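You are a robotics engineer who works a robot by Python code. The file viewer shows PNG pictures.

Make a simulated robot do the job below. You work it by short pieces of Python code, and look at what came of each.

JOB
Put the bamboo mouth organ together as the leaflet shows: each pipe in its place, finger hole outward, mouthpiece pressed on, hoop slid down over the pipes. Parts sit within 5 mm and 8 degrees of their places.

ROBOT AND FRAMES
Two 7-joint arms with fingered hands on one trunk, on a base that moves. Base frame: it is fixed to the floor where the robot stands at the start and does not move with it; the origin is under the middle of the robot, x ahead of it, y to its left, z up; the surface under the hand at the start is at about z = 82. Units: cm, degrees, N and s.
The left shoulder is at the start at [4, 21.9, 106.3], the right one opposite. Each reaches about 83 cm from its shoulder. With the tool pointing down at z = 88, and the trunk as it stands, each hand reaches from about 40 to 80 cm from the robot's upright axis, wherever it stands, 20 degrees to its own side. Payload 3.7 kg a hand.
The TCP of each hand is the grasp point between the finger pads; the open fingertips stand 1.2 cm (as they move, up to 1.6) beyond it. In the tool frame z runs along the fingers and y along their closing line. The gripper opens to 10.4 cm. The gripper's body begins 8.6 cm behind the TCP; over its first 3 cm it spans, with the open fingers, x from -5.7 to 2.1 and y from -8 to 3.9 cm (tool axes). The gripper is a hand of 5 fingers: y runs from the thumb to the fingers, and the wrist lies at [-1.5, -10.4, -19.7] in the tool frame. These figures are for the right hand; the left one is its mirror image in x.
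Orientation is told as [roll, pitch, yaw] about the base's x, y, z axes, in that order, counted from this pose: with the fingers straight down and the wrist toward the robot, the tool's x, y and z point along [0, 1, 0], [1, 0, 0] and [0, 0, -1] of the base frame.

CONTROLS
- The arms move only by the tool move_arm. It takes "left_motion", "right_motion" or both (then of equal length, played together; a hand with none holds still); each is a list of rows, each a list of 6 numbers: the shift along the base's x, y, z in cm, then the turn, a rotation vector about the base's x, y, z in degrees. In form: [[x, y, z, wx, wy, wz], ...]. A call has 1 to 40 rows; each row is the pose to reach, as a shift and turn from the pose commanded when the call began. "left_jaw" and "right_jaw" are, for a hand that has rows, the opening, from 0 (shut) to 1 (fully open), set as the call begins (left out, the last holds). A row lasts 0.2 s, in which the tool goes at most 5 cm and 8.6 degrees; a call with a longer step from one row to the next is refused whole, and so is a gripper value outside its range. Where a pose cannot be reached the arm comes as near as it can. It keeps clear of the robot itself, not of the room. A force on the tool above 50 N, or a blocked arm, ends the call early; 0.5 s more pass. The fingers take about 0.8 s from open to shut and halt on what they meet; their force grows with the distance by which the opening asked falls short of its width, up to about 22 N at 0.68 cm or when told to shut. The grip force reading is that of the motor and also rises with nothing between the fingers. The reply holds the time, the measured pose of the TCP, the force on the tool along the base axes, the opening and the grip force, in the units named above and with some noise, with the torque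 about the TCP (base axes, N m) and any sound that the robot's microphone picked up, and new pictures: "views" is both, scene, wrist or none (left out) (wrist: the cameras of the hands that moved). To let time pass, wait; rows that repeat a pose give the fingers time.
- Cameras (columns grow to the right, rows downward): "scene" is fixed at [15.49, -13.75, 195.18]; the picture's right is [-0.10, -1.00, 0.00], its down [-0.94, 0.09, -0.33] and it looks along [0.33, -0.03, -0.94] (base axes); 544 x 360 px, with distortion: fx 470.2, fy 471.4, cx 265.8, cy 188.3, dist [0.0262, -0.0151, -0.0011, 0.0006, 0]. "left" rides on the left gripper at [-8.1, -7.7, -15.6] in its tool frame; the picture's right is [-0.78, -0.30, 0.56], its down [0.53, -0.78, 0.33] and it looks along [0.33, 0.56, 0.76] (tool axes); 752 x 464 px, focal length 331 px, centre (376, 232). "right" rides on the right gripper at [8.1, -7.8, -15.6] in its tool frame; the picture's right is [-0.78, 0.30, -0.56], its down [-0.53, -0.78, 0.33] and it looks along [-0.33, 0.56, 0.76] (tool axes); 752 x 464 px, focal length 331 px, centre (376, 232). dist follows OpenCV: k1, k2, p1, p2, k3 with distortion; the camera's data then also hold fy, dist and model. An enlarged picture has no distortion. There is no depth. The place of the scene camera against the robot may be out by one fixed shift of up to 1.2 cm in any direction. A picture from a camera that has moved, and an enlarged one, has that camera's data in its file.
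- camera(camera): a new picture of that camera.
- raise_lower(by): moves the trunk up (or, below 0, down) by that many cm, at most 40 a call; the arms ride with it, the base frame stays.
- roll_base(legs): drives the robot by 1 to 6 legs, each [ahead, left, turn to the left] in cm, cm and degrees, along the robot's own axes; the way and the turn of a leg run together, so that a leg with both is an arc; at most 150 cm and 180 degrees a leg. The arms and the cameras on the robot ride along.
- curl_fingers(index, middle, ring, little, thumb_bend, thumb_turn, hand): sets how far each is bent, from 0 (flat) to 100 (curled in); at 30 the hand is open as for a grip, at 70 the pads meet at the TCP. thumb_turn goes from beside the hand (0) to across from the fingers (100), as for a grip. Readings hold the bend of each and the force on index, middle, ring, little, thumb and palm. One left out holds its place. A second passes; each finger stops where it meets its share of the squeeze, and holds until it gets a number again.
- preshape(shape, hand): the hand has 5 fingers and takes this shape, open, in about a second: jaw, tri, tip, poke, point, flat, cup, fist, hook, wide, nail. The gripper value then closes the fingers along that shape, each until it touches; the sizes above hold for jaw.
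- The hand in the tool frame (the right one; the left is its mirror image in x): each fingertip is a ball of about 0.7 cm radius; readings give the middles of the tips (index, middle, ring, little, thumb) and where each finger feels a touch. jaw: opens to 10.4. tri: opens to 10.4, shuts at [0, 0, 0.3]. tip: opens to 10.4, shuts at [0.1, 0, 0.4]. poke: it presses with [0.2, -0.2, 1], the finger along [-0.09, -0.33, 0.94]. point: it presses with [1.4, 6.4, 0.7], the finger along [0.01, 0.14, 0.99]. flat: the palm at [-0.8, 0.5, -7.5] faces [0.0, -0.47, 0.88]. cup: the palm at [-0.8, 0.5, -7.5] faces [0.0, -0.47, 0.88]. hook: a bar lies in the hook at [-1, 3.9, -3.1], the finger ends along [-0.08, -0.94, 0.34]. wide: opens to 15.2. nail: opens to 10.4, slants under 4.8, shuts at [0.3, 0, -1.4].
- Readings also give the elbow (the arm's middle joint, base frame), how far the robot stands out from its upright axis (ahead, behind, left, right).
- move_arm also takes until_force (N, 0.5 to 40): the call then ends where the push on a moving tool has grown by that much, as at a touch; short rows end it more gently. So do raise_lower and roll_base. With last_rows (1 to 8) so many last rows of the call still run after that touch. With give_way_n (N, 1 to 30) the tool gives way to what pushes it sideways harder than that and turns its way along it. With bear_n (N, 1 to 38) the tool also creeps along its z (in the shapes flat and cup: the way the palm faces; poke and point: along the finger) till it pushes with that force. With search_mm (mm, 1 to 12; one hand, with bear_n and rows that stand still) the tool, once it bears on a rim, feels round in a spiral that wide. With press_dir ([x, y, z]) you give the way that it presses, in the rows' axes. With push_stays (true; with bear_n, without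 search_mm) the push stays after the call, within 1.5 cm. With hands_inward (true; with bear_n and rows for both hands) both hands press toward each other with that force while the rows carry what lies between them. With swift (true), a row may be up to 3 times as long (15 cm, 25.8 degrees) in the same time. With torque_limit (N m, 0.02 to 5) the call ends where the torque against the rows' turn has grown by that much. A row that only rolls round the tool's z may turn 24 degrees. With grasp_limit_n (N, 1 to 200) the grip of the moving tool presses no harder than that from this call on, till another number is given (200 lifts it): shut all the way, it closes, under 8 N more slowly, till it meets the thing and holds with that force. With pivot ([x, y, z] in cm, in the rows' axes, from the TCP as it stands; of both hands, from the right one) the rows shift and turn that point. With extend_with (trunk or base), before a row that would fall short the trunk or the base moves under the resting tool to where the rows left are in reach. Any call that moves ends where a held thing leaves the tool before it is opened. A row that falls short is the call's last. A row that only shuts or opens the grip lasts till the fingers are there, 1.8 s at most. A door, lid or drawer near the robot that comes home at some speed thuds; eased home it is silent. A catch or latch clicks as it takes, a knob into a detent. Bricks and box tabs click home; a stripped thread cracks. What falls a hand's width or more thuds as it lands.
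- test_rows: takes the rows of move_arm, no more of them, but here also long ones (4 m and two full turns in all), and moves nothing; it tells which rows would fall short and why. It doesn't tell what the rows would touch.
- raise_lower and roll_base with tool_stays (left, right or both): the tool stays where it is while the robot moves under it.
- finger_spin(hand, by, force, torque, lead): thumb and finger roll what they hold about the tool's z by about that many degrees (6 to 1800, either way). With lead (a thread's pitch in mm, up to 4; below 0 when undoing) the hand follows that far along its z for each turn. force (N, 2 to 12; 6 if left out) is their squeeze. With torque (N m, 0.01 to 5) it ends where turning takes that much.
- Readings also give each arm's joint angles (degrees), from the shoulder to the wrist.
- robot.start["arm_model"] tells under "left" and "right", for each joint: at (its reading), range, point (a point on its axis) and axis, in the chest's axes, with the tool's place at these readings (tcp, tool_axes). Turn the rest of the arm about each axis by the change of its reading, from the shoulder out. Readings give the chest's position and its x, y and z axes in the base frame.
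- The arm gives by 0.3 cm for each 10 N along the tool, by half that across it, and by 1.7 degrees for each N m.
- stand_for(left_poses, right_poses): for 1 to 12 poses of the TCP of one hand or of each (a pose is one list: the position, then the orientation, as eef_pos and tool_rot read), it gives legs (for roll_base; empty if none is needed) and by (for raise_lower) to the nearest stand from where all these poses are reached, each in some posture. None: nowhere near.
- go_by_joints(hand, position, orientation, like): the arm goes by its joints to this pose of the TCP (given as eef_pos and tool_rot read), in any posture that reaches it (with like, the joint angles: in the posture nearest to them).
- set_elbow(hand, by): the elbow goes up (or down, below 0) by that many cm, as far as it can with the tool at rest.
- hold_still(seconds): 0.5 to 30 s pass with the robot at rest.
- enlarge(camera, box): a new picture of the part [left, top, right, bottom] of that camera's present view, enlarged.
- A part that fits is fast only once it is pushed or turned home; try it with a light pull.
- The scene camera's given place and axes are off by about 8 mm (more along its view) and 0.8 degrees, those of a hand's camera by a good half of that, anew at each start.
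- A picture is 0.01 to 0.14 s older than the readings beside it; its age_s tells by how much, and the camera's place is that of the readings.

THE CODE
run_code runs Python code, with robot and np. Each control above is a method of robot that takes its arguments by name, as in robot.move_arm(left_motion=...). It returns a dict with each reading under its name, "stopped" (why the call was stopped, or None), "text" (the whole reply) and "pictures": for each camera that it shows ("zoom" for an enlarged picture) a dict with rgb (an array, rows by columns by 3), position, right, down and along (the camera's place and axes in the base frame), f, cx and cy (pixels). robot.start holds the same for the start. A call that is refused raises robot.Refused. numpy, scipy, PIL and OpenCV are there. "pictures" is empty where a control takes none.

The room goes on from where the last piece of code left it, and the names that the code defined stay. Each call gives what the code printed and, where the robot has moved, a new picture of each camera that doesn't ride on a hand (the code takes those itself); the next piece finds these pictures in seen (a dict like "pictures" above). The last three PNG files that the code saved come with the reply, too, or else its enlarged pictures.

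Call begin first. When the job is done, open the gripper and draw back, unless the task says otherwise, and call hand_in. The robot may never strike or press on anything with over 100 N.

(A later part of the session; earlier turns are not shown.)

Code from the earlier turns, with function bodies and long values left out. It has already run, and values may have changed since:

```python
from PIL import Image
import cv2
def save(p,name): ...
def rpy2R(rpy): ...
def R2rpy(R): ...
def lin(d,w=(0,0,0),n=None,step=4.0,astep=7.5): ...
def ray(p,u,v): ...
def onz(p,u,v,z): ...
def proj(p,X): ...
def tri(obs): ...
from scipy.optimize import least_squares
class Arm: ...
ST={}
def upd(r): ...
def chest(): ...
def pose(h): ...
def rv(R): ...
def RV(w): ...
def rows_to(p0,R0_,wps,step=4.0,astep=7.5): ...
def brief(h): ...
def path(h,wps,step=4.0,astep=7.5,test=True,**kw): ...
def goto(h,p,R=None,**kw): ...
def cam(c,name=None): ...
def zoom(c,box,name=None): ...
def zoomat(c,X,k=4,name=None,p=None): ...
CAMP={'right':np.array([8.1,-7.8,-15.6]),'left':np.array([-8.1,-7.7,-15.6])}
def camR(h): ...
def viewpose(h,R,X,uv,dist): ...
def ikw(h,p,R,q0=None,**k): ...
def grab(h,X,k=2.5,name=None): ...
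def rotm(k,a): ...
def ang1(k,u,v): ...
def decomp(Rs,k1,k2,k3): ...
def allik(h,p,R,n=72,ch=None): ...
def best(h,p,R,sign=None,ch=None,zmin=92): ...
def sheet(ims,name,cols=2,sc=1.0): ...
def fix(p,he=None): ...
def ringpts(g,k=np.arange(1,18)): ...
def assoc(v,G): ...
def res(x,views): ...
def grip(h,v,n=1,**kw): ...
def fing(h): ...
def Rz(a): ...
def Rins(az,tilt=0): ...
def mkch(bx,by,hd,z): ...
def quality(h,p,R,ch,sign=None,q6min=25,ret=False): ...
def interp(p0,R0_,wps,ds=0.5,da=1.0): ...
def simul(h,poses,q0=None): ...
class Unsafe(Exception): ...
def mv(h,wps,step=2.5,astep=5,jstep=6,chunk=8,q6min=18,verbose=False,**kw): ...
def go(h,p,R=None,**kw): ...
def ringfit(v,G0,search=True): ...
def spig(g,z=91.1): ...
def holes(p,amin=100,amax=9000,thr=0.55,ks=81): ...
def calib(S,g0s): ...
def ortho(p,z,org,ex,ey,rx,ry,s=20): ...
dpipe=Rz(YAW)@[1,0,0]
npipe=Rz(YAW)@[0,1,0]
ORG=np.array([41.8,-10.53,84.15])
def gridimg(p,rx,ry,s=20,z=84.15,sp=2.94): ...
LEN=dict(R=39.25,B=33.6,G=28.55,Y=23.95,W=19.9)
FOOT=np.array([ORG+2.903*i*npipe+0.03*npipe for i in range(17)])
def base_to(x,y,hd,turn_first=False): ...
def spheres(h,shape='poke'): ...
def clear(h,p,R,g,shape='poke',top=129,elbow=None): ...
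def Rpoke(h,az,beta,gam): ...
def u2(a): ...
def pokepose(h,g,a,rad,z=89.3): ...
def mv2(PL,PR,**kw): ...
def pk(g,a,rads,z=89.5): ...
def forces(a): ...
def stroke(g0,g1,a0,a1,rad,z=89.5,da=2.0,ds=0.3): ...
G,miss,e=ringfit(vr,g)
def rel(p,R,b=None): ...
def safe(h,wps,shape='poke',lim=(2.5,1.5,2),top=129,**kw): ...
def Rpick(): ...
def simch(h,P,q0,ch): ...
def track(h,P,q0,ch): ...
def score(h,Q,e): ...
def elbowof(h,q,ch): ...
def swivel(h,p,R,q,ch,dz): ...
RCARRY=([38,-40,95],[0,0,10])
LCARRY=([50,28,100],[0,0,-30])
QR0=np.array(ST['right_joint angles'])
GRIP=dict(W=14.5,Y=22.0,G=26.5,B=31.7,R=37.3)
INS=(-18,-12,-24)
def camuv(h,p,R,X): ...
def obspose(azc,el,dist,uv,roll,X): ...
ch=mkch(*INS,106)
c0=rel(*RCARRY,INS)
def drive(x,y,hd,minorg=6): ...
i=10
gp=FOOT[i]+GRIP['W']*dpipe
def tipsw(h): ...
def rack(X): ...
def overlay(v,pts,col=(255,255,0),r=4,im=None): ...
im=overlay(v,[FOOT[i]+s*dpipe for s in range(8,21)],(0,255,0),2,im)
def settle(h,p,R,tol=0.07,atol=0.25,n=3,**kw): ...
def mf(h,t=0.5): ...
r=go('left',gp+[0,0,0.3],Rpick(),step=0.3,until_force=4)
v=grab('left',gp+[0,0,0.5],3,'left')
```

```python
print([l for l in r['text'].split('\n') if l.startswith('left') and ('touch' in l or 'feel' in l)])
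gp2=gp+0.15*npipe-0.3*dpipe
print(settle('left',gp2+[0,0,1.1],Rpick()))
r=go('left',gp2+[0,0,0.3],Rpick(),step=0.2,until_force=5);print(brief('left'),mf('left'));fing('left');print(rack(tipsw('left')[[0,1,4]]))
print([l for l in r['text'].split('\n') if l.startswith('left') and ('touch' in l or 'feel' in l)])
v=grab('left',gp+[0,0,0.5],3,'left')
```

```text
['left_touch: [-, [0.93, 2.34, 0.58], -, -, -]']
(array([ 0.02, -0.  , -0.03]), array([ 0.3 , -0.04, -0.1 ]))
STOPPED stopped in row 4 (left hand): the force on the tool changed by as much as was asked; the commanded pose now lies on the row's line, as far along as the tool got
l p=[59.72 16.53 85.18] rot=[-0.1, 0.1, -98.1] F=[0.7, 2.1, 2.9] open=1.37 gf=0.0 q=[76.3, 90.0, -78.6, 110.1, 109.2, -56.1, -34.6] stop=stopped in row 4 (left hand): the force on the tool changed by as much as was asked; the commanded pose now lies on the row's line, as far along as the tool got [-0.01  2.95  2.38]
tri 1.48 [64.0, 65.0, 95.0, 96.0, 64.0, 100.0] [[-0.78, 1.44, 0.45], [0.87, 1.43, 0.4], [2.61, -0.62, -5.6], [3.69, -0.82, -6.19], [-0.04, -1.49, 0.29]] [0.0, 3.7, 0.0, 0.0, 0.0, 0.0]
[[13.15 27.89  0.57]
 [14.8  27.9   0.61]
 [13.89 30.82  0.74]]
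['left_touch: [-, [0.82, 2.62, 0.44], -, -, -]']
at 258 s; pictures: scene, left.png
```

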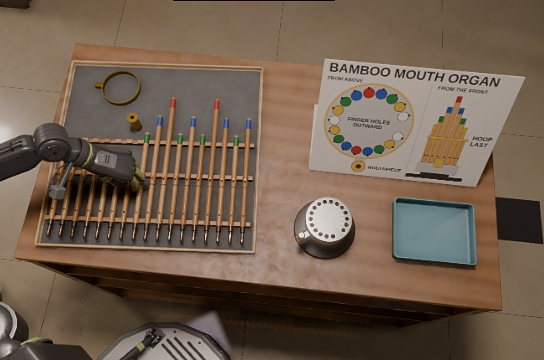

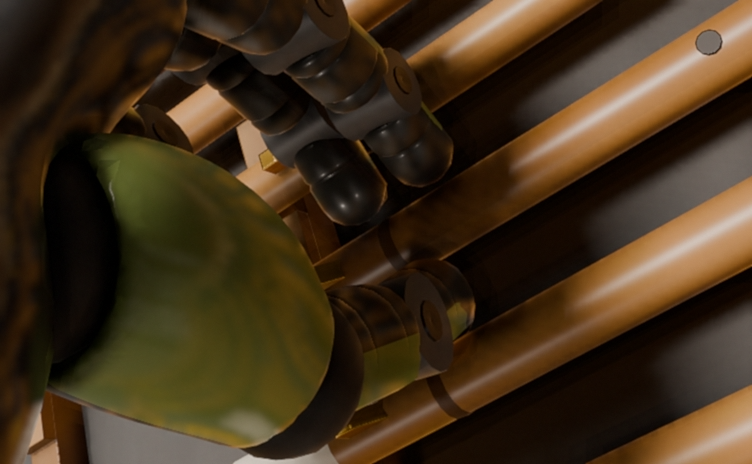

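```python
go('left',gp+[0,0,4],Rpick(),step=1)
v=grab('left',gp-5*dpipe,1.5)
im=gridimg(v,(0,18),(23,36),45,sp=2.903);Image.fromarray(im).save('g1.png')
grip('left',1.0);upd(robot.preshape(shape='tip',hand='left'));upd(robot.hold_still(seconds=0.5));grip('left',0.3);grip('left',0.135);fing('left')
def touch(r,h='left'): return [l for l in r['text'].split('\n') if l.startswith(h+'_touch')]
gp3=FOOT[10]+11*dpipe+0.1*npipe
go('left',gp3+[0,0,1.8],Rpick(),step=1.5);settle('left',gp3+[0,0,1.8],Rpick())
r=go('left',gp3+[0,0,0.25],Rpick(),step=0.2,until_force=3);print(brief('left'),mf('left'));fing('left');print(rack(tipsw('left')[[0,4]]),rack(pose('left')[0]),touch(r))
v=grab('left',gp3+[0,0,0.5],3,'left')
```

```text
tip 1.17 [64.0, 93.0, 95.0, 96.0, 65.0, 100.0] [[0.03, 1.4, 0.39], [0.85, -0.4, -4.76], [2.48, -0.74, -5.49], [3.69, -0.82, -6.19], [0.06, -1.52, 0.3]] [0.0, 0.0, 0.0, 0.0, 0.0, 0.0]
l p=[56.65 16.8  84.53] rot=[0.0, 0.1, -98.1] F=[0.1, 0.3, 0.9] open=1.42 gf=0.1 q=[74.2, 93.0, -78.4, 117.8, 106.1, -52.8, -29.7] stop=None [ 0.36 -0.26  0.82]
tip 1.42 [65.0, 93.0, 95.0, 96.0, 64.0, 100.0] [[-0.02, 1.31, 0.44], [0.85, -0.4, -4.76], [2.48, -0.74, -5.49], [3.69, -0.82, -6.19], [0.06, -1.52, 0.3]] [0.7, 0.1, 0.0, 0.1, 0.6, 0.0]
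[[10.82 27.85 -0.07]
 [10.9  30.68  0.07]] [10.84 29.16  0.37] ['left_touch: [[-0.15, 2.51, -0.25], -, -, -, [0.0, -2.37, 0.08]]']
at 276 s; pictures: scene, g1.png, left.png
```

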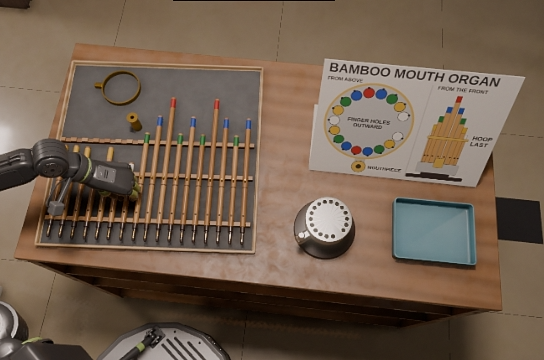

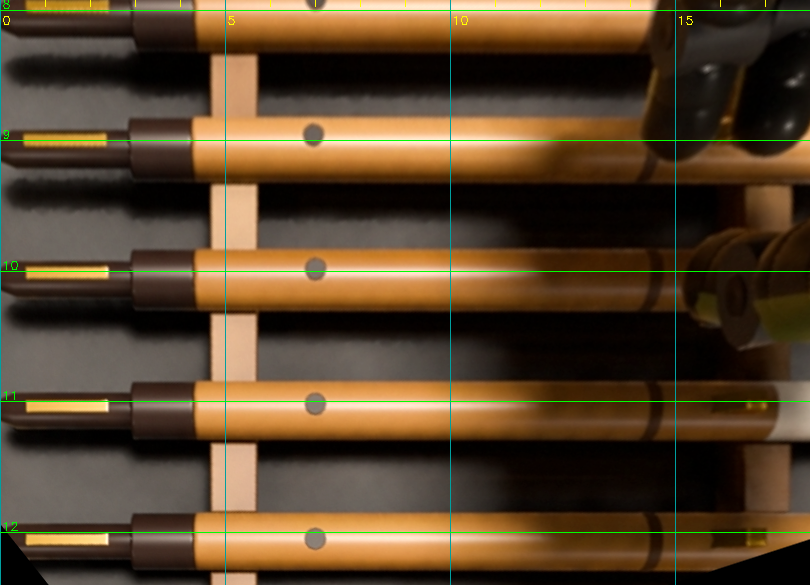

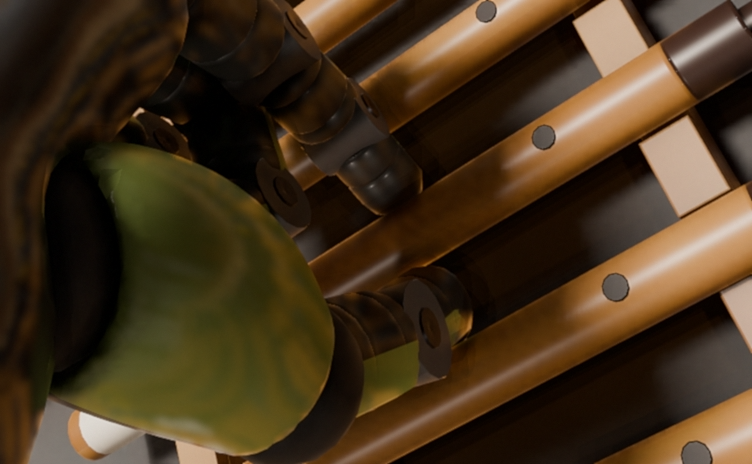

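```python
FOOT=FOOT+0.12*npipe
GRIP={c:LEN[c]-1.1 for c in LEN}
go('left',gp3+[0,0,2.5],Rpick(),step=0.7)
gp=FOOT[10]+GRIP['W']*dpipe
go('left',gp+[0,0,2.5],Rpick(),step=2);settle('left',gp+[0,0,1.8],Rpick())
r=go('left',gp+[0,0,0.3],Rpick(),step=0.2,until_force=4);print(brief('left'),mf('left'));fing('left');print(rack(tipsw('left')[[0,4]]),rack(pose('left')[0]),touch(r))
if not r['stopped']:
    r=grip('left',0.0,grasp_limit_n=15);print(brief('left'),mf('left'),touch(r));fing('left')
    a=grab('left',gp-7*dpipe,1.6)
    r=go('left',gp+[0,0,3.5],Rpick(),step=0.6);print(brief('left'),mf('left',1),touch(r));fing('left')
    b=grab('left',gp-7*dpipe+[0,0,3.2],1.6);sheet([a,b],'sheet',1)
```

```text
l p=[64.59 15.76 84.62] rot=[0.3, -0.3, -98.2] F=[0.7, 0.9, 0.4] open=1.62 gf=0.1 q=[73.0, 85.1, -75.1, 98.5, 112.1, -58.5, -42.5] stop=None [0.11 0.36 0.88]
tip 1.46 [64.0, 93.0, 95.0, 96.0, 64.0, 100.0] [[-0.16, 1.32, 0.41], [0.86, -0.33, -4.66], [2.48, -0.74, -5.49], [3.69, -0.82, -6.19], [0.06, -1.52, 0.3]] [1.4, 0.0, 0.1, 0.1, 0.3, 0.1]
[[18.71 27.95  0.07]
 [18.94 30.79  0.16]] [18.87 29.27  0.47] ['left_touch: [[-0.09, 2.48, -0.02], -, -, -, -]']
l p=[64.59 15.75 84.58] rot=[0.3, -0.2, -98.1] F=[-0.3, -0.8, -0.2] open=0.77 gf=14.8 q=[73.0, 85.1, -75.1, 98.5, 112.1, -58.5, -42.4] stop=None [-0.04 -0.24 -0.23] ['left_touch: [[-0.08, 0.6, 0.36], -, -, -, [0.0, -0.64, 0.32]]']
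tip 0.78 [68.0, 99.0, 100.0, 100.0, 66.0, 100.0] [[-0.08, 0.85, 0.46], [0.9, -0.27, -5.6], [2.47, -0.68, -6.4], [3.52, -0.7, -6.9], [-0.04, -1.19, 0.29]] [14.3, 0.1, 0.1, 0.0, 14.4, 0.0]
l p=[64.46 15.72 87.67] rot=[-0.1, 0.2, -98.1] F=[0.2, 0.0, -0.4] open=0.78 gf=14.6 q=[75.8, 84.7, -72.1, 98.2, 111.8, -64.4, -39.5] stop=None [0.07 0.   0.02] ['left_touch: [[-0.1, 0.55, 0.35], -, -, -, [0.04, -0.76, 0.29]]']
tip 0.77 [68.0, 100.0, 100.0, 100.0, 66.0, 100.0] [[-0.08, 0.85, 0.46], [0.93, -0.17, -5.91], [2.44, -0.4, -6.49], [3.62, -0.59, -7.01], [-0.04, -1.19, 0.29]] [13.9, 0.0, 0.0, 0.0, 13.7, 0.0]
at 289 s; pictures: scene, sheet.png
```

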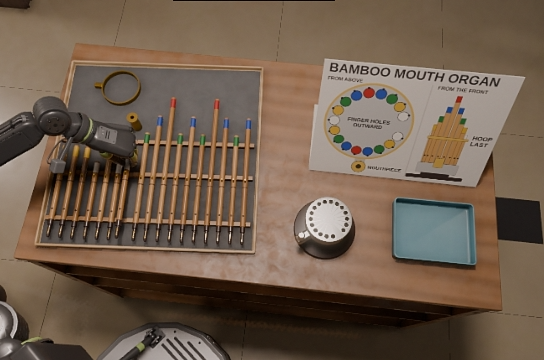

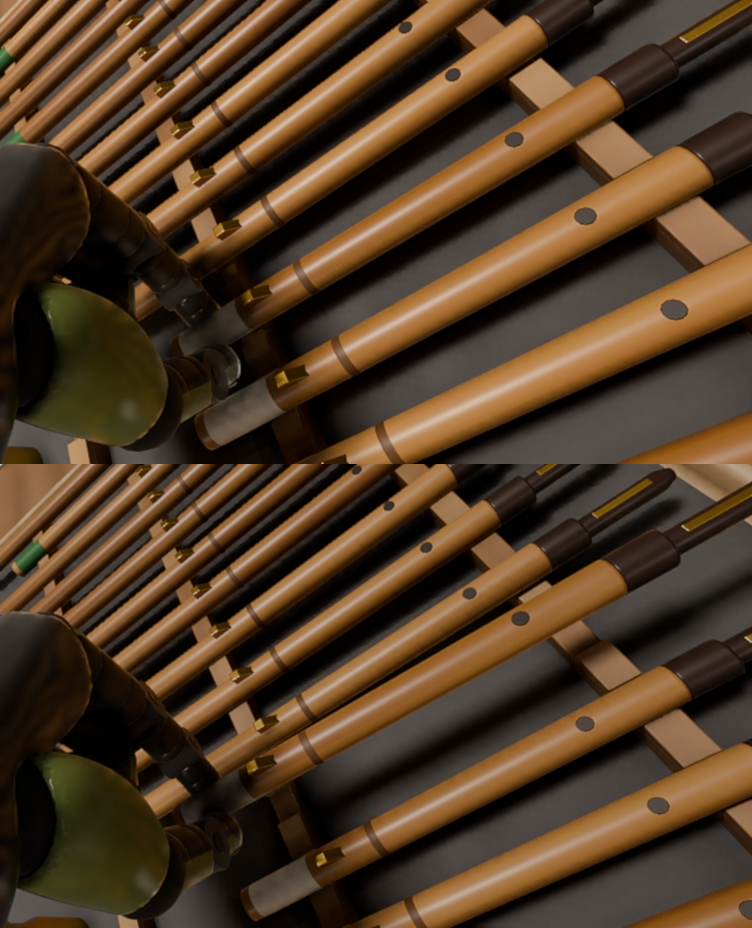

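```python
HELD={'left':None,'right':None}
_sph=spheres
def spheres(h,shape='poke'):
    S=_sph(h,shape)
    if HELD[h]: S=np.vstack([S,[(-s,0,0.35,0.7) for s in np.linspace(0,HELD[h],12)]])
    return S
HELD['left']=GRIP['W']
go('left',gp+[0,0,12],Rpick(),step=2);safe('left',[rel(*LCARRY)],'tri')
print(drive(*INS))
def hole(k,g=None): return ringpts(G if g is None else g,k)
def normal(k,g=None): return ((G if g is None else g)[4]+20*k)%360
def plan_up(nrm,L):
    zi=91.55+L+1.0;c0=pose('left');ch=chest();q0=np.array(ST['left_joint angles'])
    hp=np.r_[G[:2],zi]+4.08*u2(nrm);az=nrm-180;azp=np.clip(az,-60,-35)
    pre=(np.r_[(G[:3]+16*u2(azp+180))[:2],zi+3],Rins(azp))
    mid=(c0[0]*0.5+pre[0]*0.5+[0,3,0.12*L],RV(0.35*rv(pre[1]@c0[1].T))@c0[1]);m2=(pre[0]*0.85+c0[0]*0.15,RV(0.7*rv(pre[1]@c0[1].T))@c0[1]);m2[0][2]=zi+2
    app=(hp+5*u2(nrm)+[0,0,1],Rins(az));Qa,ea=track('left',interp(*c0,[mid],3,6),q0,ch);out=[]
    for drop in(0,5,10,15,20):
        q=swivel('left',*mid,Qa[-1],ch,-drop) if drop else Qa[-1]
        Q,e=track('left',interp(*mid,[m2,pre,app,(hp,Rins(az)),(hp-[0,0,4],Rins(az))],3,6),q,ch)
        E=np.array([elbowof('left',x,ch) for x in Q]);edge=E[:,0]-(34.6+0.207*E[:,1]);ec=np.hypot(np.maximum(-edge,0),np.maximum(E[:,2]-85,0)).min()-6.5
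        out.append((round(score('left',Q,e)) if ec>2 else -2,drop,np.round(Q[-1]),np.round(E[-1]),round(ec)))
    return mid,m2,pre,app,hp,out
mid,m2,pre,app,hp,out=plan_up(normal(17),GRIP['W'])
for o in out: print(*o)
print(brief('left'))
```

```text
[-17.66, -12.39, -23.5]
9 0 [ 81.  26. -76. 110.  -1. -75. -13.] [ 26.   6. 103.] 14
18 5 [ 67.  20. -59. 110.  -6. -74. -29.] [24.  4. 96.] 9
18 10 [ 58.  14. -48. 110.  -9. -72. -40.] [22.  1. 91.] 8
4 15 [ 50.   6. -38. 110. -13. -70. -53.] [18. -2. 88.] 8
4 20 [ 50.   6. -38. 110. -13. -70. -53.] [18. -2. 88.] 8
l p=[38.96 -7.27 99.96] rot=[0.2, -0.4, -54.0] F=[0.1, -0.1, -0.1] open=0.77 gf=14.7 q=[92.8, 64.0, -69.1, 101.8, 90.7, -75.6, 8.5] stop=None
at 295 s; pictures: scene
```

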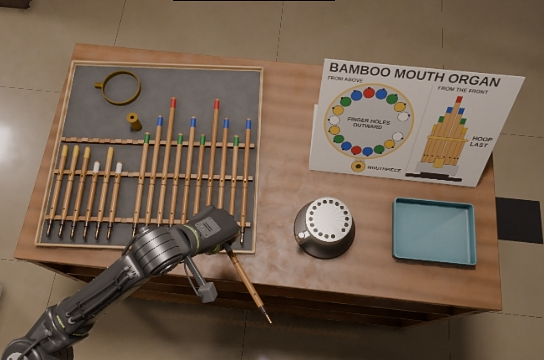

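```python
safe('left',[mid],'tri',verbose=True);upd(robot.set_elbow(hand='left',by=-8));print(brief('left'),ST['left_elbow'])
safe('left',[m2,pre,app],'tri',verbose=True);print(brief('left'))
k=17;X=hole(k)+[0,0,1];po,Ro=obspose(normal(k)+45,33,23,(200,210),0,X)
safe('right',[(po+[-4,-6,3],Ro),(po,Ro)]);print(brief('right'))
cam('right','right');cam('left','left');
```

```text
[ 98.  65. -62. 120.  80. -68.  -2.] pred [ 99.  65. -64. 120.  80. -68.  -2.] [ 19.  26. 110.]
l p=[ 35.17 -11.35 109.33] rot=[30.5, -14.0, -77.7] F=[0.1, -0.6, -0.2] open=0.72 gf=14.6 q=[71.1, 50.0, -25.0, 119.8, 70.2, -89.9, -7.9] stop=None [23.03, 19.88, 101.67]
[ 68.  45. -29. 130.  57. -71. -29.] pred [ 68.  45. -29. 130.  57. -71. -30.] [ 24.  17. 100.]
[ 60.  45. -32. 132.  49. -52. -54.] pred [ 59.  45. -32. 132.  49. -52. -55.] [22. 18. 97.]
[ 68.  12. -53. 116.  -5. -87. -37.] pred [ 68.  12. -53. 115.  -5. -86. -38.] [24. -1. 96.]
l p=[ 35.14 -31.48 112.18] rot=[90.1, 0.3, -84.9] F=[-0.4, 0.4, 0.4] open=0.72 gf=14.7 q=[68.5, 12.3, -53.3, 116.0, -5.1, -86.7, -37.1] stop=None
r p=[ 41.78 -42.82  92.54] rot=[25.5, -24.7, 14.8] F=[-0.2, -0.1, 0.4] open=0.0 gf=0.1 q=[69.2, 21.0, -47.2, 56.8, 96.9, -53.7, -21.3] stop=None
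at 312 s; pictures: scene, right.png, left.png
```

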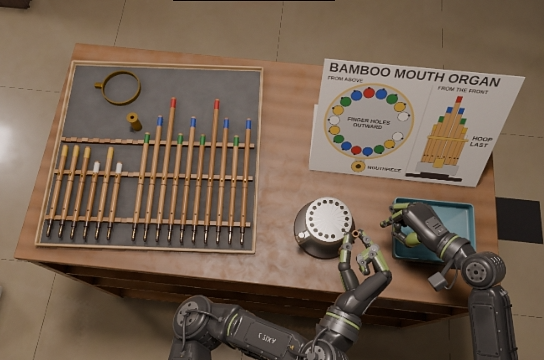

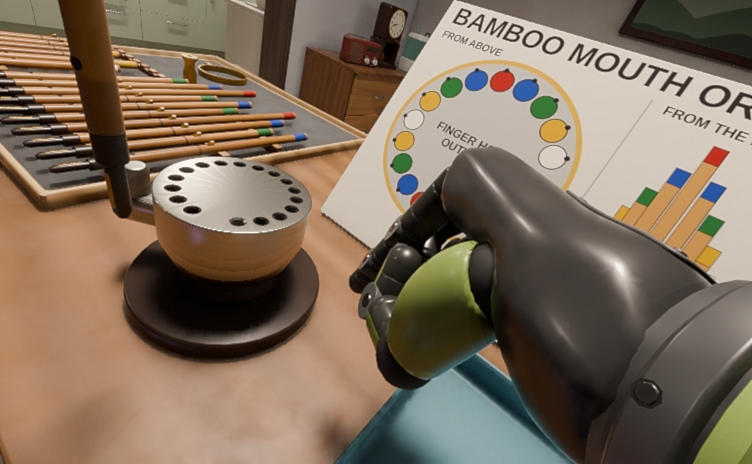

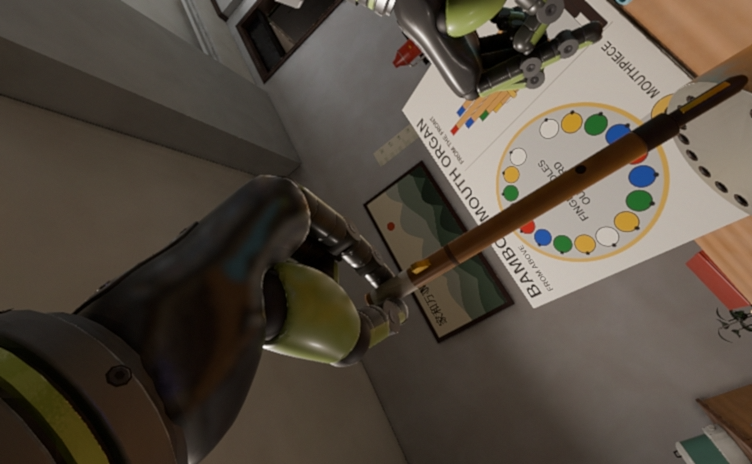

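```python
from scipy.ndimage import gaussian_filter,map_coordinates
def rprof(s): return np.where(s<0.5,0.18+0.44*np.clip(s,0,1),np.where(s<2.85,0.40,np.where(s<4.25,0.62,0.65)))
def strip(v,T,d,s0,s1,w=2.5,ds=0.04,dt=0.0125):
    q=fix(v);S=np.arange(s0,s1,ds);Tt=np.arange(-w,w+dt/2,dt);n=np.cross(d,T-q['position']);n/=np.linalg.norm(n)
    X=T+S[:,None,None]*d+Tt[None,:,None]*n;uv=proj(q,X).astype(np.float32)-0.5
    im=cv2.remap(np.asarray(v['rgb']).astype(np.float32),uv[...,0],uv[...,1],cv2.INTER_LINEAR,borderMode=cv2.BORDER_REPLICATE)
    H,W=v['rgb'].shape[:2];ok=(uv[...,0]>1)&(uv[...,0]<W-2)&(uv[...,1]>1)&(uv[...,1]<H-2)
    return im,ok,S,Tt,n
def fitplane(v,T,d,s0,s1,w=2.5,maxslope=0.1):
    im,ok,S,Tt,n=strip(v,T,d,s0,s1,w);dt=Tt[1]-Tt[0]
    L=np.log(im+12);g=np.linalg.norm(gaussian_filter(L,(2,1.5,0),order=(0,1,0)),axis=2)*ok
    g=np.tanh(g/0.06)
    r=rprof(S);idx=np.arange(len(Tt));rows=np.arange(len(S))[:,None]+0*idx
    a=map_coordinates(g,[rows,idx-r[:,None]/dt],order=1);b=map_coordinates(g,[rows,idx+r[:,None]/dt],order=1)
    sc=a+b+np.sqrt(a*b);good=ok[:,len(Tt)//2];Sg=S[good];sc=sc[good];sm=Sg.mean();best=(-1,)
    for m in np.arange(-maxslope,maxslope,0.012/max(2,(Sg[-1]-Sg[0]))*2):
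        p=map_coordinates(sc[::2],[np.arange(len(Sg[::2]))[:,None]+0*idx,idx+(m*(Sg[::2]-sm)/dt)[:,None]],order=1).mean(0)
        j=p.argmax()
        if p[j]>best[0]: best=(p[j],Tt[j],m)
    _,c,m=best;P=[T+s*d+(c+m*(s-sm))*n for s in(Sg[0],Sg[-1])]
    o=fix(v)['position'];N=np.cross(P[0]-o,P[1]-o);N/=np.linalg.norm(N)
    return dict(o=o,N=N,P=P,s=(Sg[0],Sg[-1]),score=round(best[0],2),c=c,m=m)
def dot(v,T,d,s=6.87):
    im,ok,S,Tt,n=strip(v,T,d,s-1.5,s+1.5,0.8,0.0125,0.0125)
    if not ok[len(S)//4:-len(S)//4].all(): return None
    f=np.log(im[...,0]+8)-0.5*np.log(im[...,2]+8);f=gaussian_filter(f,1.5);f=np.median(f,axis=0)-f;f[:,np.abs(Tt)>0.62]=0;f[~ok]=0
    fs=gaussian_filter(f,8);i,j=np.unravel_index(fs.argmax(),f.shape)
    from scipy.ndimage import label
    lab,_=label(f>0.5*np.percentile(f[max(0,i-6):i+7,max(0,j-6):j+7],70));m=lab==lab[i,j]
    if lab[i,j]==0: return None
    ii,jj=np.nonzero(m);t=Tt[jj].mean();sd=S[ii].mean();o=fix(v)['position']
    X=T+sd*d+t*n;u=(X-o)/np.linalg.norm(X-o);up=u-d*(u@d);op=(o-T)-d*((o-T)@d);A=up@up;B=op@up;disc=B*B-A*(op@op-0.65**2)
    if disc<0: return None
    lam=(-B-np.sqrt(disc))/A;Y=o+lam*u-T;return dict(s=round(Y@d,2),az=round(np.degrees(np.arctan2(*(Y-d*(Y@d))[1::-1]))%360,1),size=(round(np.ptp(S[ii]),2),round(np.ptp(Tt[jj]),2)),t=round(t,2))
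def shot(h,pts,pad=25,kmax=5):
    p=cam(h);p['h']=h;uv=proj(fix(p),np.array(pts));lo=uv.min(0)-pad;hi=uv.max(0)+pad;c=(lo+hi)/2
    k=min(752/(hi[0]-lo[0]),464/(hi[1]-lo[1]),kmax);k=max(k,1.01);w,hh=376/k,232/k;c=np.clip(c,[w,hh],[752-w,464-hh])
    z=zoom(h,[c[0]-w,c[1]-hh,c[0]+w,c[1]+hh]);z['h']=h;z['full']=p;return z
def draw(v,T,d,s1,im=None):
    im=np.ascontiguousarray(v['rgb']).astype(np.uint8).copy() if im is None else im;q=fix(v);n=np.cross(d,T-q['position']);n/=np.linalg.norm(n)
    S=np.arange(0,s1,0.25)
    for sg in(1,-1):
        for u,w in proj(q,T+S[:,None]*d+sg*rprof(S)[:,None]*n): cv2.circle(im,(int(u),int(w)),1,(0,255,0),-1)
    return im
def nominal():
    p,R=pose('left');d=R[:,0];return p+R@[0,0,0.35]-HELD['left']*d,d
go('left',app[0]-2*u2(normal(k))-[0,0,1],app[1],step=1);upd(robot.hold_still(seconds=0.7))
T,d=nominal();L=HELD['left']
vr=shot('right',[T,T+8*d,hole(k)]);vl=shot('left',[T+(L-2)*d,T+max(L-17,0)*d])
pr=fitplane(vr,T,d,0.6,9);pl=fitplane(vl,T,d,max(L-17,0.6),L-3.5,1.5);print(pr,pl)
def line2(a,b,T):
    d=np.cross(a['N'],b['N']);d/=np.linalg.norm(d)*np.sign(d[2]);X=np.linalg.solve(np.array([a['N'],b['N'],d]),[a['N']@a['o'],b['N']@b['o'],d@T]);return X,d
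T2,d2=line2(pr,pl,T);print(T,T2,d,d2,'top off',T2+L*d2-(T+L*d));print(dot(vr,T2,d2),dot(vl,T2,d2),normal(k))
sheet([draw(vr,T2,d2,9),draw(vl,T2,d2,L)],'sheet',1)
```

```text
{'o': array([ 27.7 , -46.32, 104.44]), 'N': array([ 0.84, -0.54,  0.05]), 'P': [array([ 37.92, -31.52,  93.12]), array([ 37.59, -31.3 , 101.4 ])], 's': (np.float64(0.6), np.float64(8.880000000000008)), 'score': np.float32(2.54), 'c': np.float64(-0.16249999999996678), 'm': np.float64(0.047826086956521824)} {'o': array([ 20.32, -24.85, 102.94]), 'N': array([-0.37, -0.93,  0.03]), 'P': [array([ 37.42, -31.86,  94.32]), array([ 37.54, -31.53, 107.8 ])], 's': (np.float64(1.7999999999999972), np.float64(15.280000000000008)), 'score': np.float32(2.49), 'c': np.float64(-0.4000000000000039), 'm': np.float64(0.02640949554896163)}
[ 37.62 -31.32  92.52] [ 37.64 -32.    92.55] [0. 0. 1.] [-0.03  0.04  1.  ] top off [-0.56  0.08  0.  ]
{'s': np.float64(6.61), 'az': np.float64(192.3), 'size': (np.float64(0.44), np.float64(0.29)), 't': np.float64(0.47)} {'s': np.float64(6.51), 'az': np.float64(183.9), 'size': (np.float64(0.44), np.float64(0.4)), 't': np.float64(-0.29)} 184.72562336515435
at 313 s; pictures: scene, sheet.png
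```

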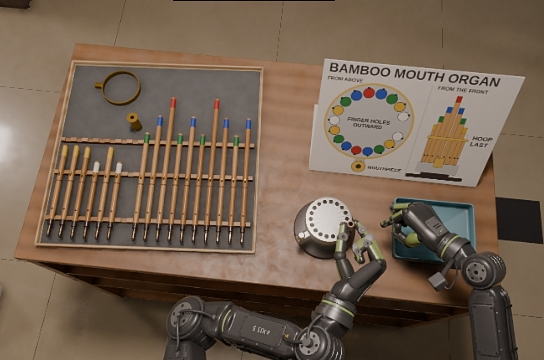

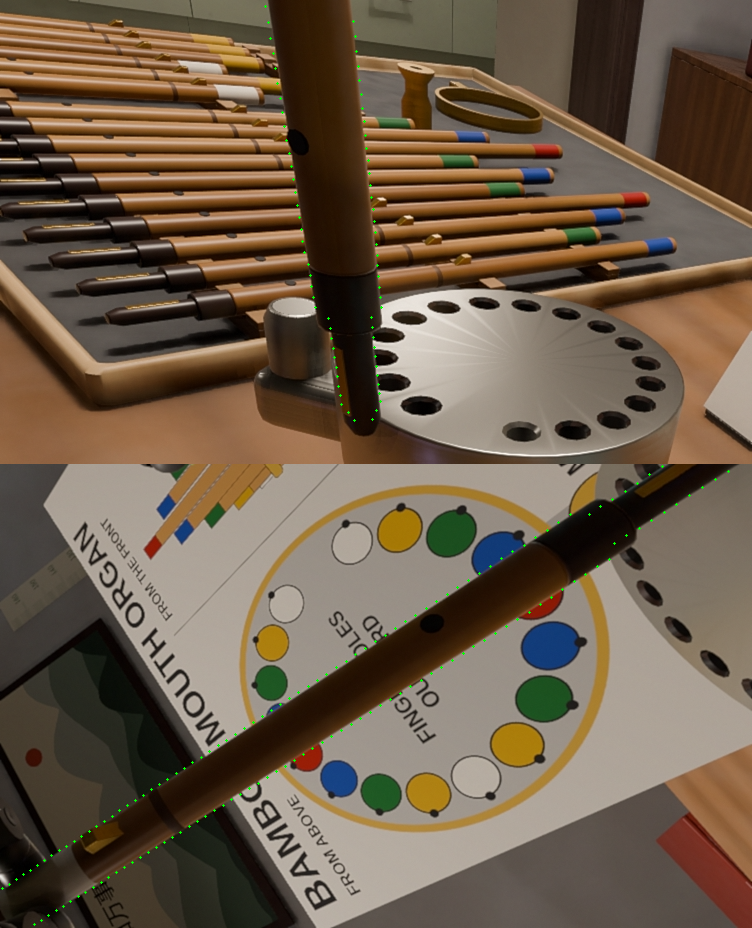

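```python
def widths(v,T,d,s0,s1):
    im,ok,S,Tt,n=strip(v,T,d,s0,s1,1.0,0.04,0.005);g=np.linalg.norm(gaussian_filter(im,(1,2,0),order=(0,1,0)),axis=2);g=g/(g.max(1,keepdims=True)+1e-6);p=g.mean(0)
    a=Tt[np.where(Tt<-0.25,p,0).argmax()];b=Tt[np.where(Tt>0.25,p,0).argmax()];return round((a+b)/2,3),round((b-a)/2,3)
for s0,s1 in((0.6,2.4),(2.8,3.9),(4.3,6),(7,9)): print(s0,s1,widths(vr,T2,d2,s0,s1),widths(vl,T2,d2,max(s0,1.5),s1))
print(widths(vl,T2,d2,9,13))
vv=grab('right',G[:3],3);print(ringfit(vv,G),G)
ims=[np.rot90(np.clip(strip(v,T2,d2,-1,9,1.2,0.0125,0.0125)[0]*1.8,0,255).astype(np.uint8),3) for v in(vr,vl)];sheet(ims,'sheet',1)
```

```text
0.6 2.4 (np.float64(0.018), np.float64(0.378)) (np.float64(0.01), np.float64(0.375))
2.8 3.9 (np.float64(0.008), np.float64(0.603)) (np.float64(0.008), np.float64(0.608))
4.3 6 (np.float64(0.005), np.float64(0.6)) (np.float64(0.005), np.float64(0.6))
7 9 (np.float64(-0.007), np.float64(0.608)) (np.float64(0.005), np.float64(0.605))
(np.float64(0.008), np.float64(0.603))
(array([  44.07,  -30.73,   91.55,    4.08, -155.35]), [0, 1, 11, 12], 0.19430361197669294) [  44.22  -30.8    91.55    4.08 -155.27]
at 314 s; pictures: scene, sheet.png
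```

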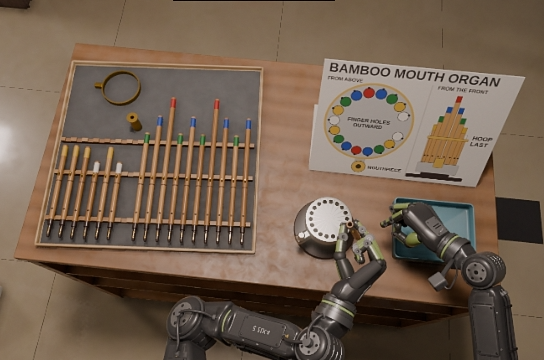

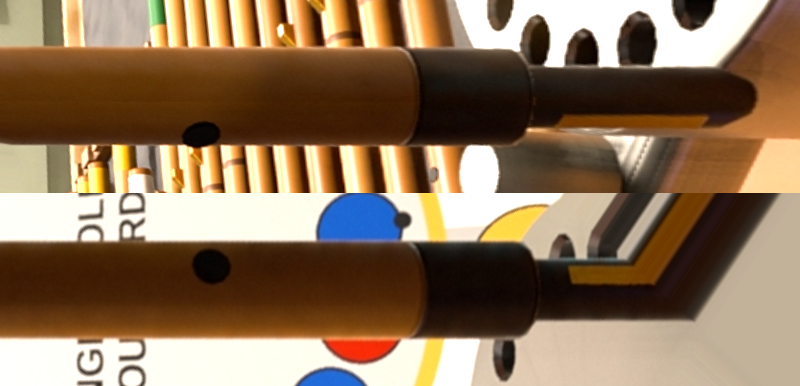

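```python
def rprof(s): return np.where(s<0.5,0.17+0.41*np.clip(s,0,1),np.where(s<2.85,0.375,0.603))
RDOT=0.625
import inspect
def dot(v,T,d,s=6.87):
    from scipy.ndimage import label
    im,ok,S,Tt,n=strip(v,T,d,s-1.5,s+1.5,0.8,0.0125,0.0125)
    if not ok[len(S)//4:-len(S)//4].all(): return None
    f=gaussian_filter(np.log(im[...,0]+8)-0.5*np.log(im[...,2]+8),1.5);f=np.median(f,axis=0)-f;f[:,np.abs(Tt)>0.6]=0;f[~ok]=0
    fs=gaussian_filter(f,8);i,j=np.unravel_index(fs.argmax(),f.shape)
    lab,_=label(f>0.5*np.percentile(f[max(0,i-6):i+7,max(0,j-6):j+7],70));m=lab==lab[i,j]
    if lab[i,j]==0: return None
    ii,jj=np.nonzero(m);t=Tt[jj].mean();sd=S[ii].mean();o=fix(v)['position'];size=(float(round(np.ptp(S[ii]),2)),float(round(np.ptp(Tt[jj]),2)))
    if not(0.28<size[0]<0.6 and 0.15<size[1]<0.6): return None
    X=T+sd*d+t*n;u=(X-o)/np.linalg.norm(X-o);up=u-d*(u@d);op=(o-T)-d*((o-T)@d);A=up@up;B=op@up;disc=B*B-A*(op@op-RDOT**2)
    if disc<0: return None
    lam=(-B-np.sqrt(disc))/A;Y=o+lam*u-T;return dict(s=float(round(Y@d,2)),az=float(round(np.degrees(np.arctan2(*(Y-d*(Y@d))[1::-1]))%360,1)),size=size,t=float(round(t,2)))
INH={}
def inhand():
    p,R=pose('left')
    if not INH: return nominal()
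    return p+R@INH['T'],R@INH['d']
def measure(k,w=2.5,smin=0.6,store=True):
    upd(robot.hold_still(seconds=0.7));T,d=inhand();L=HELD['left'];p,R=pose('left');gpt=p+R@[0,0,0.35]
    vr=shot('right',[T+(smin-0.8)*d,T+8.5*d,hole(k)]);vl=shot('left',[T+(L-2)*d,T+max(L-17,0)*d])
    ms=0.1 if w>1 else 0.04
    pr=fitplane(vr,T,d,smin,9,w,ms);pl=fitplane(vl,T,d,max(L-17,smin),L-3.5,min(w,1.5),ms)
    def f(x):
        A=np.r_[x[:2],T[2]];D=np.r_[x[2:4],1];o=[]
        for q,sg in((pr,(0.02,0.04)),(pl,(0.08,0.08))):
            for s_,g_ in zip(q['s'],sg): o.append(q['N']@(A+s_*D-q['o'])/g_)
        return np.r_[o,((A+(gpt[2]-A[2])*D)-gpt)[:2]/0.12]
    s=least_squares(f,np.r_[T[:2],d[:2]]);T2=np.r_[s.x[:2],T[2]];d2=np.r_[s.x[2:],1];d2/=np.linalg.norm(d2)
    def own(v,q):   # the axis shifted onto this view's own plane
        X=T2+6.87*d2;return dot(v,T2-q['N']*(q['N']@(X-q['o'])),d2)
    dr=own(vr,pr);dl=own(vl,pl) if L-6.87<16.5 else None
    if dr: T2=T2+(dr['s']-6.87)*d2
    azs=[(x['az'],(1-(x['t']/RDOT)**2)) for x in(dr,dl) if x];az=np.average([a for a,_ in azs],weights=[b for _,b in azs]) if azs else None
    if store:
        INH['T']=R.T@(T2-p);INH['d']=R.T@d2
        if az is not None: INH['f']=R.T@u2(az)
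        elif 'f' not in INH: INH['f']=np.array([0,0,-1.])
    e=T2-hole(k);n_=normal(k)
    print(f"tip-hole rad {e@u2(n_):.2f} tan {e@u2(n_+90):.2f} z {e[2]:.2f} tilt {np.degrees(d2[:2])} roll err {None if az is None else round((az-n_+180)%360-180,1)} scores {pr['score']:.1f} {pl['score']:.1f} res {np.round(s.fun,1)} dots {dr} {dl}")
    return dict(T=T2,d=d2,az=az,vr=vr,vl=vl,pr=pr,pl=pl,dr=dr,dl=dl,res=s.fun)
def handfor(k,h,out=0.0):
    """hand pose that holds the pipe plumb, finger hole outward, tip h above hole k"""
    d=INH['d'];f=INH['f']-d*(INH['f']@d);f/=np.linalg.norm(f);A=np.c_[d,f,np.cross(d,f)]
    D=np.array([0,0,1.]);F=u2(normal(k));R=np.c_[D,F,np.cross(D,F)]@A.T
    return hole(k)+[0,0,h]+out*F-R@INH['T'],R
def show(m,name='sheet'): sheet([overlay(m['vr'],hole(np.arange(1,18)),(255,0,0),2,draw(m['vr'],m['T'],m['d'],9)),draw(m['vl'],m['T'],m['d'],HELD['left'])],name,2,0.75)
G=ringfit(vv,G)[0]
m=measure(17);print(INH)
go('left',*handfor(17,0.9,1.0),step=1);go('left',*handfor(17,0.6),step=0.5);print(settle('left',*handfor(17,0.6)))
m=measure(17,0.9);show(m)
```

```text
tip-hole rad 1.49 tan 1.63 z 0.66 tilt [-1.49  1.84] roll err -9.5 scores 1.4 0.9 res [ 1.4 -5.2  0.5 -2.5  4.5 -7.2] dots {'s': 6.56, 'az': 212.4, 'size': (0.5, 0.35), 't': 0.22} {'s': 7.25, 'az': 115.7, 'size': (0.35, 0.35), 't': 0.42}
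{'T': array([-19.11,   1.56,   1.27]), 'd': array([ 1.  , -0.03, -0.02]), 'f': array([-0.  , -0.16, -0.99])}
(array([ 0.04,  0.05, -0.04]), array([ 0.12, -0.24, -0.48]))
tip-hole rad 0.16 tan -0.12 z 0.64 tilt [-1.37 -0.23] roll err 18.3 scores 1.6 1.2 res [ 0.5 -1.7  0.8 -3.8  0.8 -5.7] dots None {'s': 5.74, 'az': 203.0, 'size': (0.48, 0.5), 't': -0.38}
at 319 s; pictures: scene, sheet.png
```

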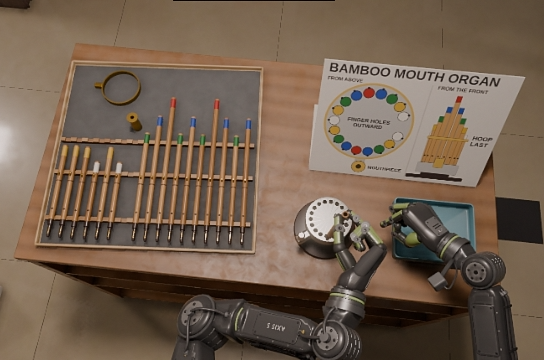

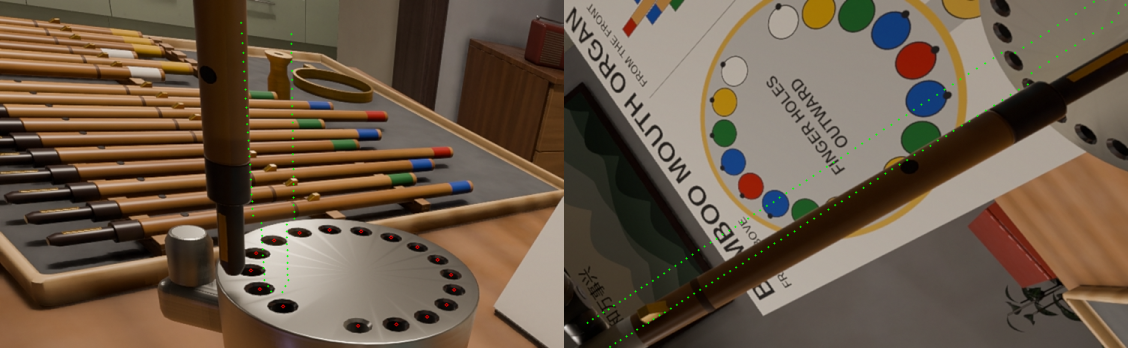

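```python
INH.clear()
print(fitplane(vr,T,d,0.6,9,2.5,0.1));print(T,d)
im,ok,S_,Tt_,n_=strip(vr,T,d,0.6,9,2.5)
g_=np.linalg.norm(gaussian_filter(np.log(im+12),(2,1.5,0),order=(0,1,0)),axis=2);g_=np.tanh(g_/0.06)
sheet([np.clip(im,0,255).astype(np.uint8),np.repeat((g_*255).astype(np.uint8)[...,None],3,2)],'sheet',2,1.3);print(rprof(S_)[::20],m['pr'],m['pl'])
```

```text
{'o': array([ 27.7 , -46.32, 104.44]), 'N': array([ 0.84, -0.54,  0.04]), 'P': [array([ 37.89, -31.5 ,  93.12]), array([ 37.6 , -31.31, 101.4 ])], 's': (np.float64(0.6), np.float64(8.880000000000008)), 'score': np.float32(2.79), 'c': np.float64(-0.1499999999999666), 'm': np.float64(0.04202898550724646)}
[ 37.62 -31.32  92.52] [0. 0. 1.]
[0.38 0.38 0.38 0.6  0.6  0.6  0.6  0.6  0.6  0.6  0.6 ] {'o': array([ 27.71, -46.28, 104.41]), 'N': array([ 0.79, -0.62,  0.01]), 'P': [array([ 39.75, -31.03,  92.79]), array([ 39.72, -30.97, 101.15])], 's': (np.float64(0.6), np.float64(8.960000000000006)), 'score': np.float32(1.59), 'c': np.float64(0.21249999999999603), 'm': np.float64(0.00880382775119612)} {'o': array([ 21.02, -26.6 , 103.73]), 'N': array([-0.24, -0.97, -0.04]), 'P': [array([ 39.94, -30.93,  93.99]), array([ 39.87, -31.42, 107.47])], 's': (np.float64(1.7999999999999972), np.float64(15.280000000000008)), 'score': np.float32(1.21), 'c': np.float64(-0.05000000000000304), 'm': np.float64(-0.04)}
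at 319 s; pictures: sheet.png
```

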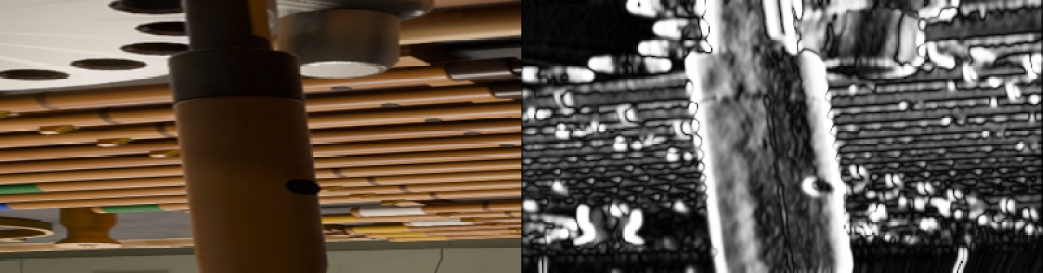

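```python
m=measure(17,store=False);show(m);print(m['pr'],m['pl'],nominal(),brief('left'));fing('left')
```

```text
tip-hole rad 0.57 tan -1.72 z 0.95 tilt [-0.61 -2.72] roll err 14.4 scores 2.9 2.9 res [-0.4  1.3  0.1 -0.5 -1.6  0.4] dots {'s': 6.8, 'az': 200.4, 'size': (0.44, 0.36), 't': 0.36} {'s': 6.77, 'az': 197.8, 'size': (0.44, 0.4), 't': -0.31}
{'o': array([ 27.71, -46.28, 104.41]), 'N': array([ 0.82, -0.57, -0.01]), 'P': [array([ 38.87, -30.04,  93.16]), array([ 38.94, -30.1 , 101.52])], 's': (np.float64(0.6), np.float64(8.960000000000006)), 'score': np.float32(2.88), 'c': np.float64(-0.13749999999996643), 'm': np.float64(0.03205741626794276)} {'o': array([ 21.02, -26.59, 103.72]), 'N': array([-0.18, -0.98, -0.05]), 'P': [array([ 38.79, -29.38,  94.38]), array([ 39.18, -30.17, 107.84])], 's': (np.float64(1.7999999999999972), np.float64(15.280000000000008)), 'score': np.float32(2.93), 'c': np.float64(0.31249999999999356), 'm': np.float64(-0.03412462908011858)} (array([ 38.62, -29.87,  92.57]), array([ 0.04, -0.03,  1.  ])) l p=[ 38.95 -30.43 111.36] rot=[88.4, 1.9, -75.5] F=[-0.2, 0.2, -0.6] open=0.73 gf=14.9 q=[70.5, 10.3, -53.4, 107.7, -8.4, -90.2, -36.7] stop=None
tip 0.73 [67.0, 100.0, 100.0, 100.0, 66.0, 100.0] [[-0.09, 0.98, 0.39], [0.93, -0.17, -5.91], [2.44, -0.4, -6.49], [3.62, -0.59, -7.01], [-0.12, -1.12, 0.27]] [13.8, 0.0, 0.0, 0.0, 13.9, 0.1]
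at 320 s; pictures: scene, sheet.png
```

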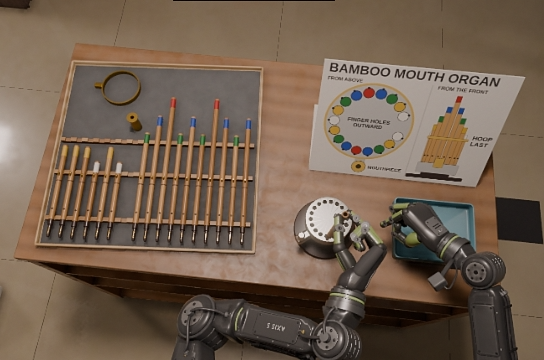

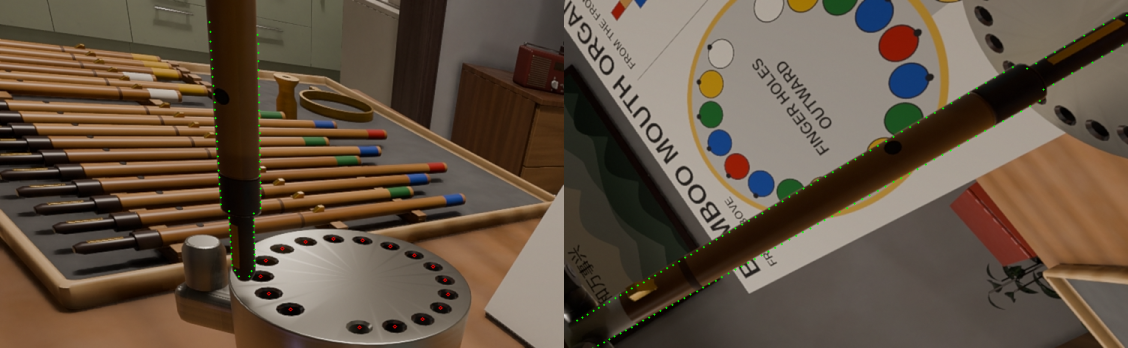

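```python
for j in range(5):
    m=measure(17,store=False);p,R=pose('left');print('   tool',R.T@(m['T']-p),ST['left_fingertips'][0],ST['left_fingertips'][4],ST['left_opening'],ST['left_grasp_force'],ST['t'])
show(m)
```

```text
tip-hole rad 0.59 tan -1.70 z 0.96 tilt [-0.55 -2.64] roll err 14.3 scores 2.9 2.9 res [-0.4  1.3  0.1 -0.5 -1.6  0.5] dots {'s': 6.8, 'az': 201.1, 'size': (0.44, 0.36), 't': 0.36} {'s': 6.76, 'az': 197.1, 'size': (0.44, 0.4), 't': -0.3}
   tool [-18.86  -0.27   1.1 ] [-0.09, 0.98, 0.39] [-0.12, -1.12, 0.27] 0.73 14.9 320.4
tip-hole rad 0.58 tan -1.71 z 0.95 tilt [-0.57 -2.66] roll err 14.2 scores 2.9 2.9 res [-0.4  1.3  0.1 -0.4 -1.6  0.5] dots {'s': 6.79, 'az': 200.5, 'size': (0.45, 0.37), 't': 0.36} {'s': 6.76, 'az': 197.5, 'size': (0.43, 0.4), 't': -0.3}
   tool [-18.87  -0.28   1.11] [-0.09, 0.98, 0.39] [-0.12, -1.12, 0.27] 0.73 14.8 321.1
tip-hole rad 0.61 tan -2.07 z 0.99 tilt [-0.39 -3.81] roll err 14.6 scores 2.8 2.9 res [-0.3  1.2  0.1 -0.5 -1.5  0.3] dots {'s': 6.83, 'az': 200.6, 'size': (0.45, 0.36), 't': 0.36} {'s': 6.8, 'az': 198.0, 'size': (0.43, 0.4), 't': -0.3}
   tool [-18.84  -0.64   1.15] [-0.09, 0.98, 0.39] [-0.01, -1.1, 0.23] 0.77 14.9 321.8
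tip-hole rad 0.70 tan -2.43 z 1.05 tilt [ 0.04 -4.88] roll err 12.1 scores 2.7 2.5 res [-0.3  1.1  0.1 -0.4 -1.3  0.4] dots {'s': 6.89, 'az': 199.6, 'size': (0.44, 0.36), 't': 0.37} {'s': 6.86, 'az': 194.6, 'size': (0.44, 0.4), 't': -0.26}
   tool [-18.79  -1.02   1.12] [-0.09, 0.98, 0.39] [-0.01, -1.1, 0.23] 0.77 14.9 322.5
tip-hole rad 0.70 tan -2.43 z 1.05 tilt [ 0.04 -4.88] roll err 12.1 scores 2.7 2.5 res [-0.3  1.1  0.1 -0.4 -1.3  0.4] dots {'s': 6.89, 'az': 199.7, 'size': (0.45, 0.36), 't': 0.37} {'s': 6.85, 'az': 194.4, 'size': (0.44, 0.4), 't': -0.26}
   tool [-18.79  -1.02   1.12] [-0.09, 0.98, 0.39] [-0.01, -1.1, 0.23] 0.77 14.9 323.2
at 323 s; pictures: scene, sheet.png
```

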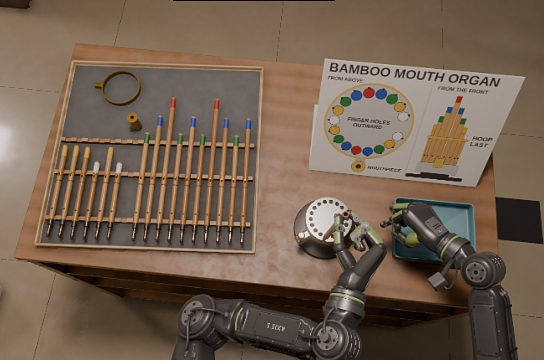

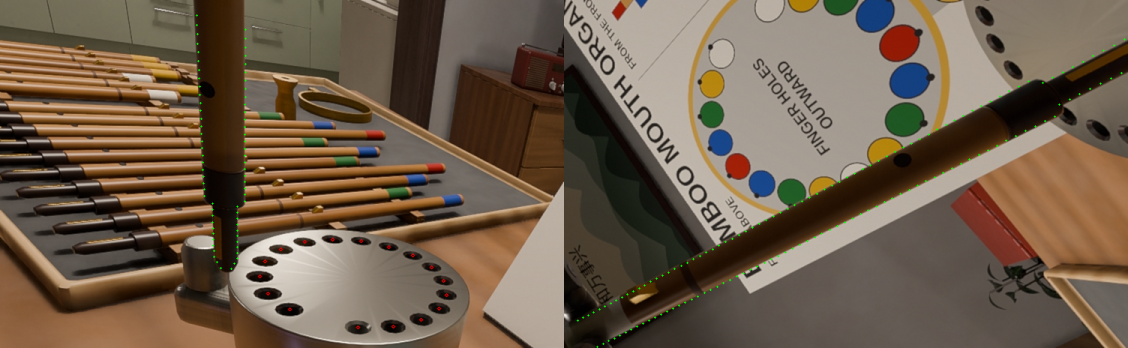

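```python
p,R=pose('left');go('left',p+[0,0,1.5],R,step=1)
def lat():
    T,d=nominal();L=HELD['left'];p,R=pose('left');v=zoom('left',[380,70,752,300]);v['h']='left'
    q=fitplane(v,T,d,max(L-16,0.6),L-3.5,2.5,0.2);y=R[:,1]
    return round(float(-(q['N']@(T-q['o']))/(q['N']@y)),2),float(q['score'])
def watch(n=10,dt=1.0):
    o=[]
    for j in range(n):
        upd(robot.hold_still(seconds=dt));o.append(lat())
    print([a for a,_ in o],min(b for _,b in o));fing('left')
watch(10)
grip('left',0.0,grasp_limit_n=200);watch(12)
```

```text
[-0.97, -0.97, -0.97, -0.97, -0.97, -0.97, -0.62, -0.63, -0.66, -0.74] 2.880000114440918
tip 0.8 [67.0, 100.0, 100.0, 100.0, 66.0, 100.0] [[-0.09, 0.98, 0.39], [0.93, -0.17, -5.91], [2.44, -0.4, -6.49], [3.62, -0.59, -7.01], [-0.17, -1.17, 0.17]] [14.4, 0.0, 0.0, 0.1, 14.4, 0.0]
[-1.0, -0.77, -0.78, -0.78, -0.78, -0.78, -0.78, -0.78, -0.78, -1.1, -1.1, -1.1] 2.869999885559082
tip 0.69 [67.0, 100.0, 100.0, 100.0, 66.0, 100.0] [[-0.11, 0.98, 0.33], [0.93, -0.17, -5.91], [2.44, -0.4, -6.49], [3.62, -0.59, -7.01], [0.02, -1.07, 0.23]] [20.9, 0.0, 0.0, 0.0, 20.9, 0.0]
at 347 s; pictures: scene, 566_zoom.png, 568_zoom.png, 570_zoom.png
```

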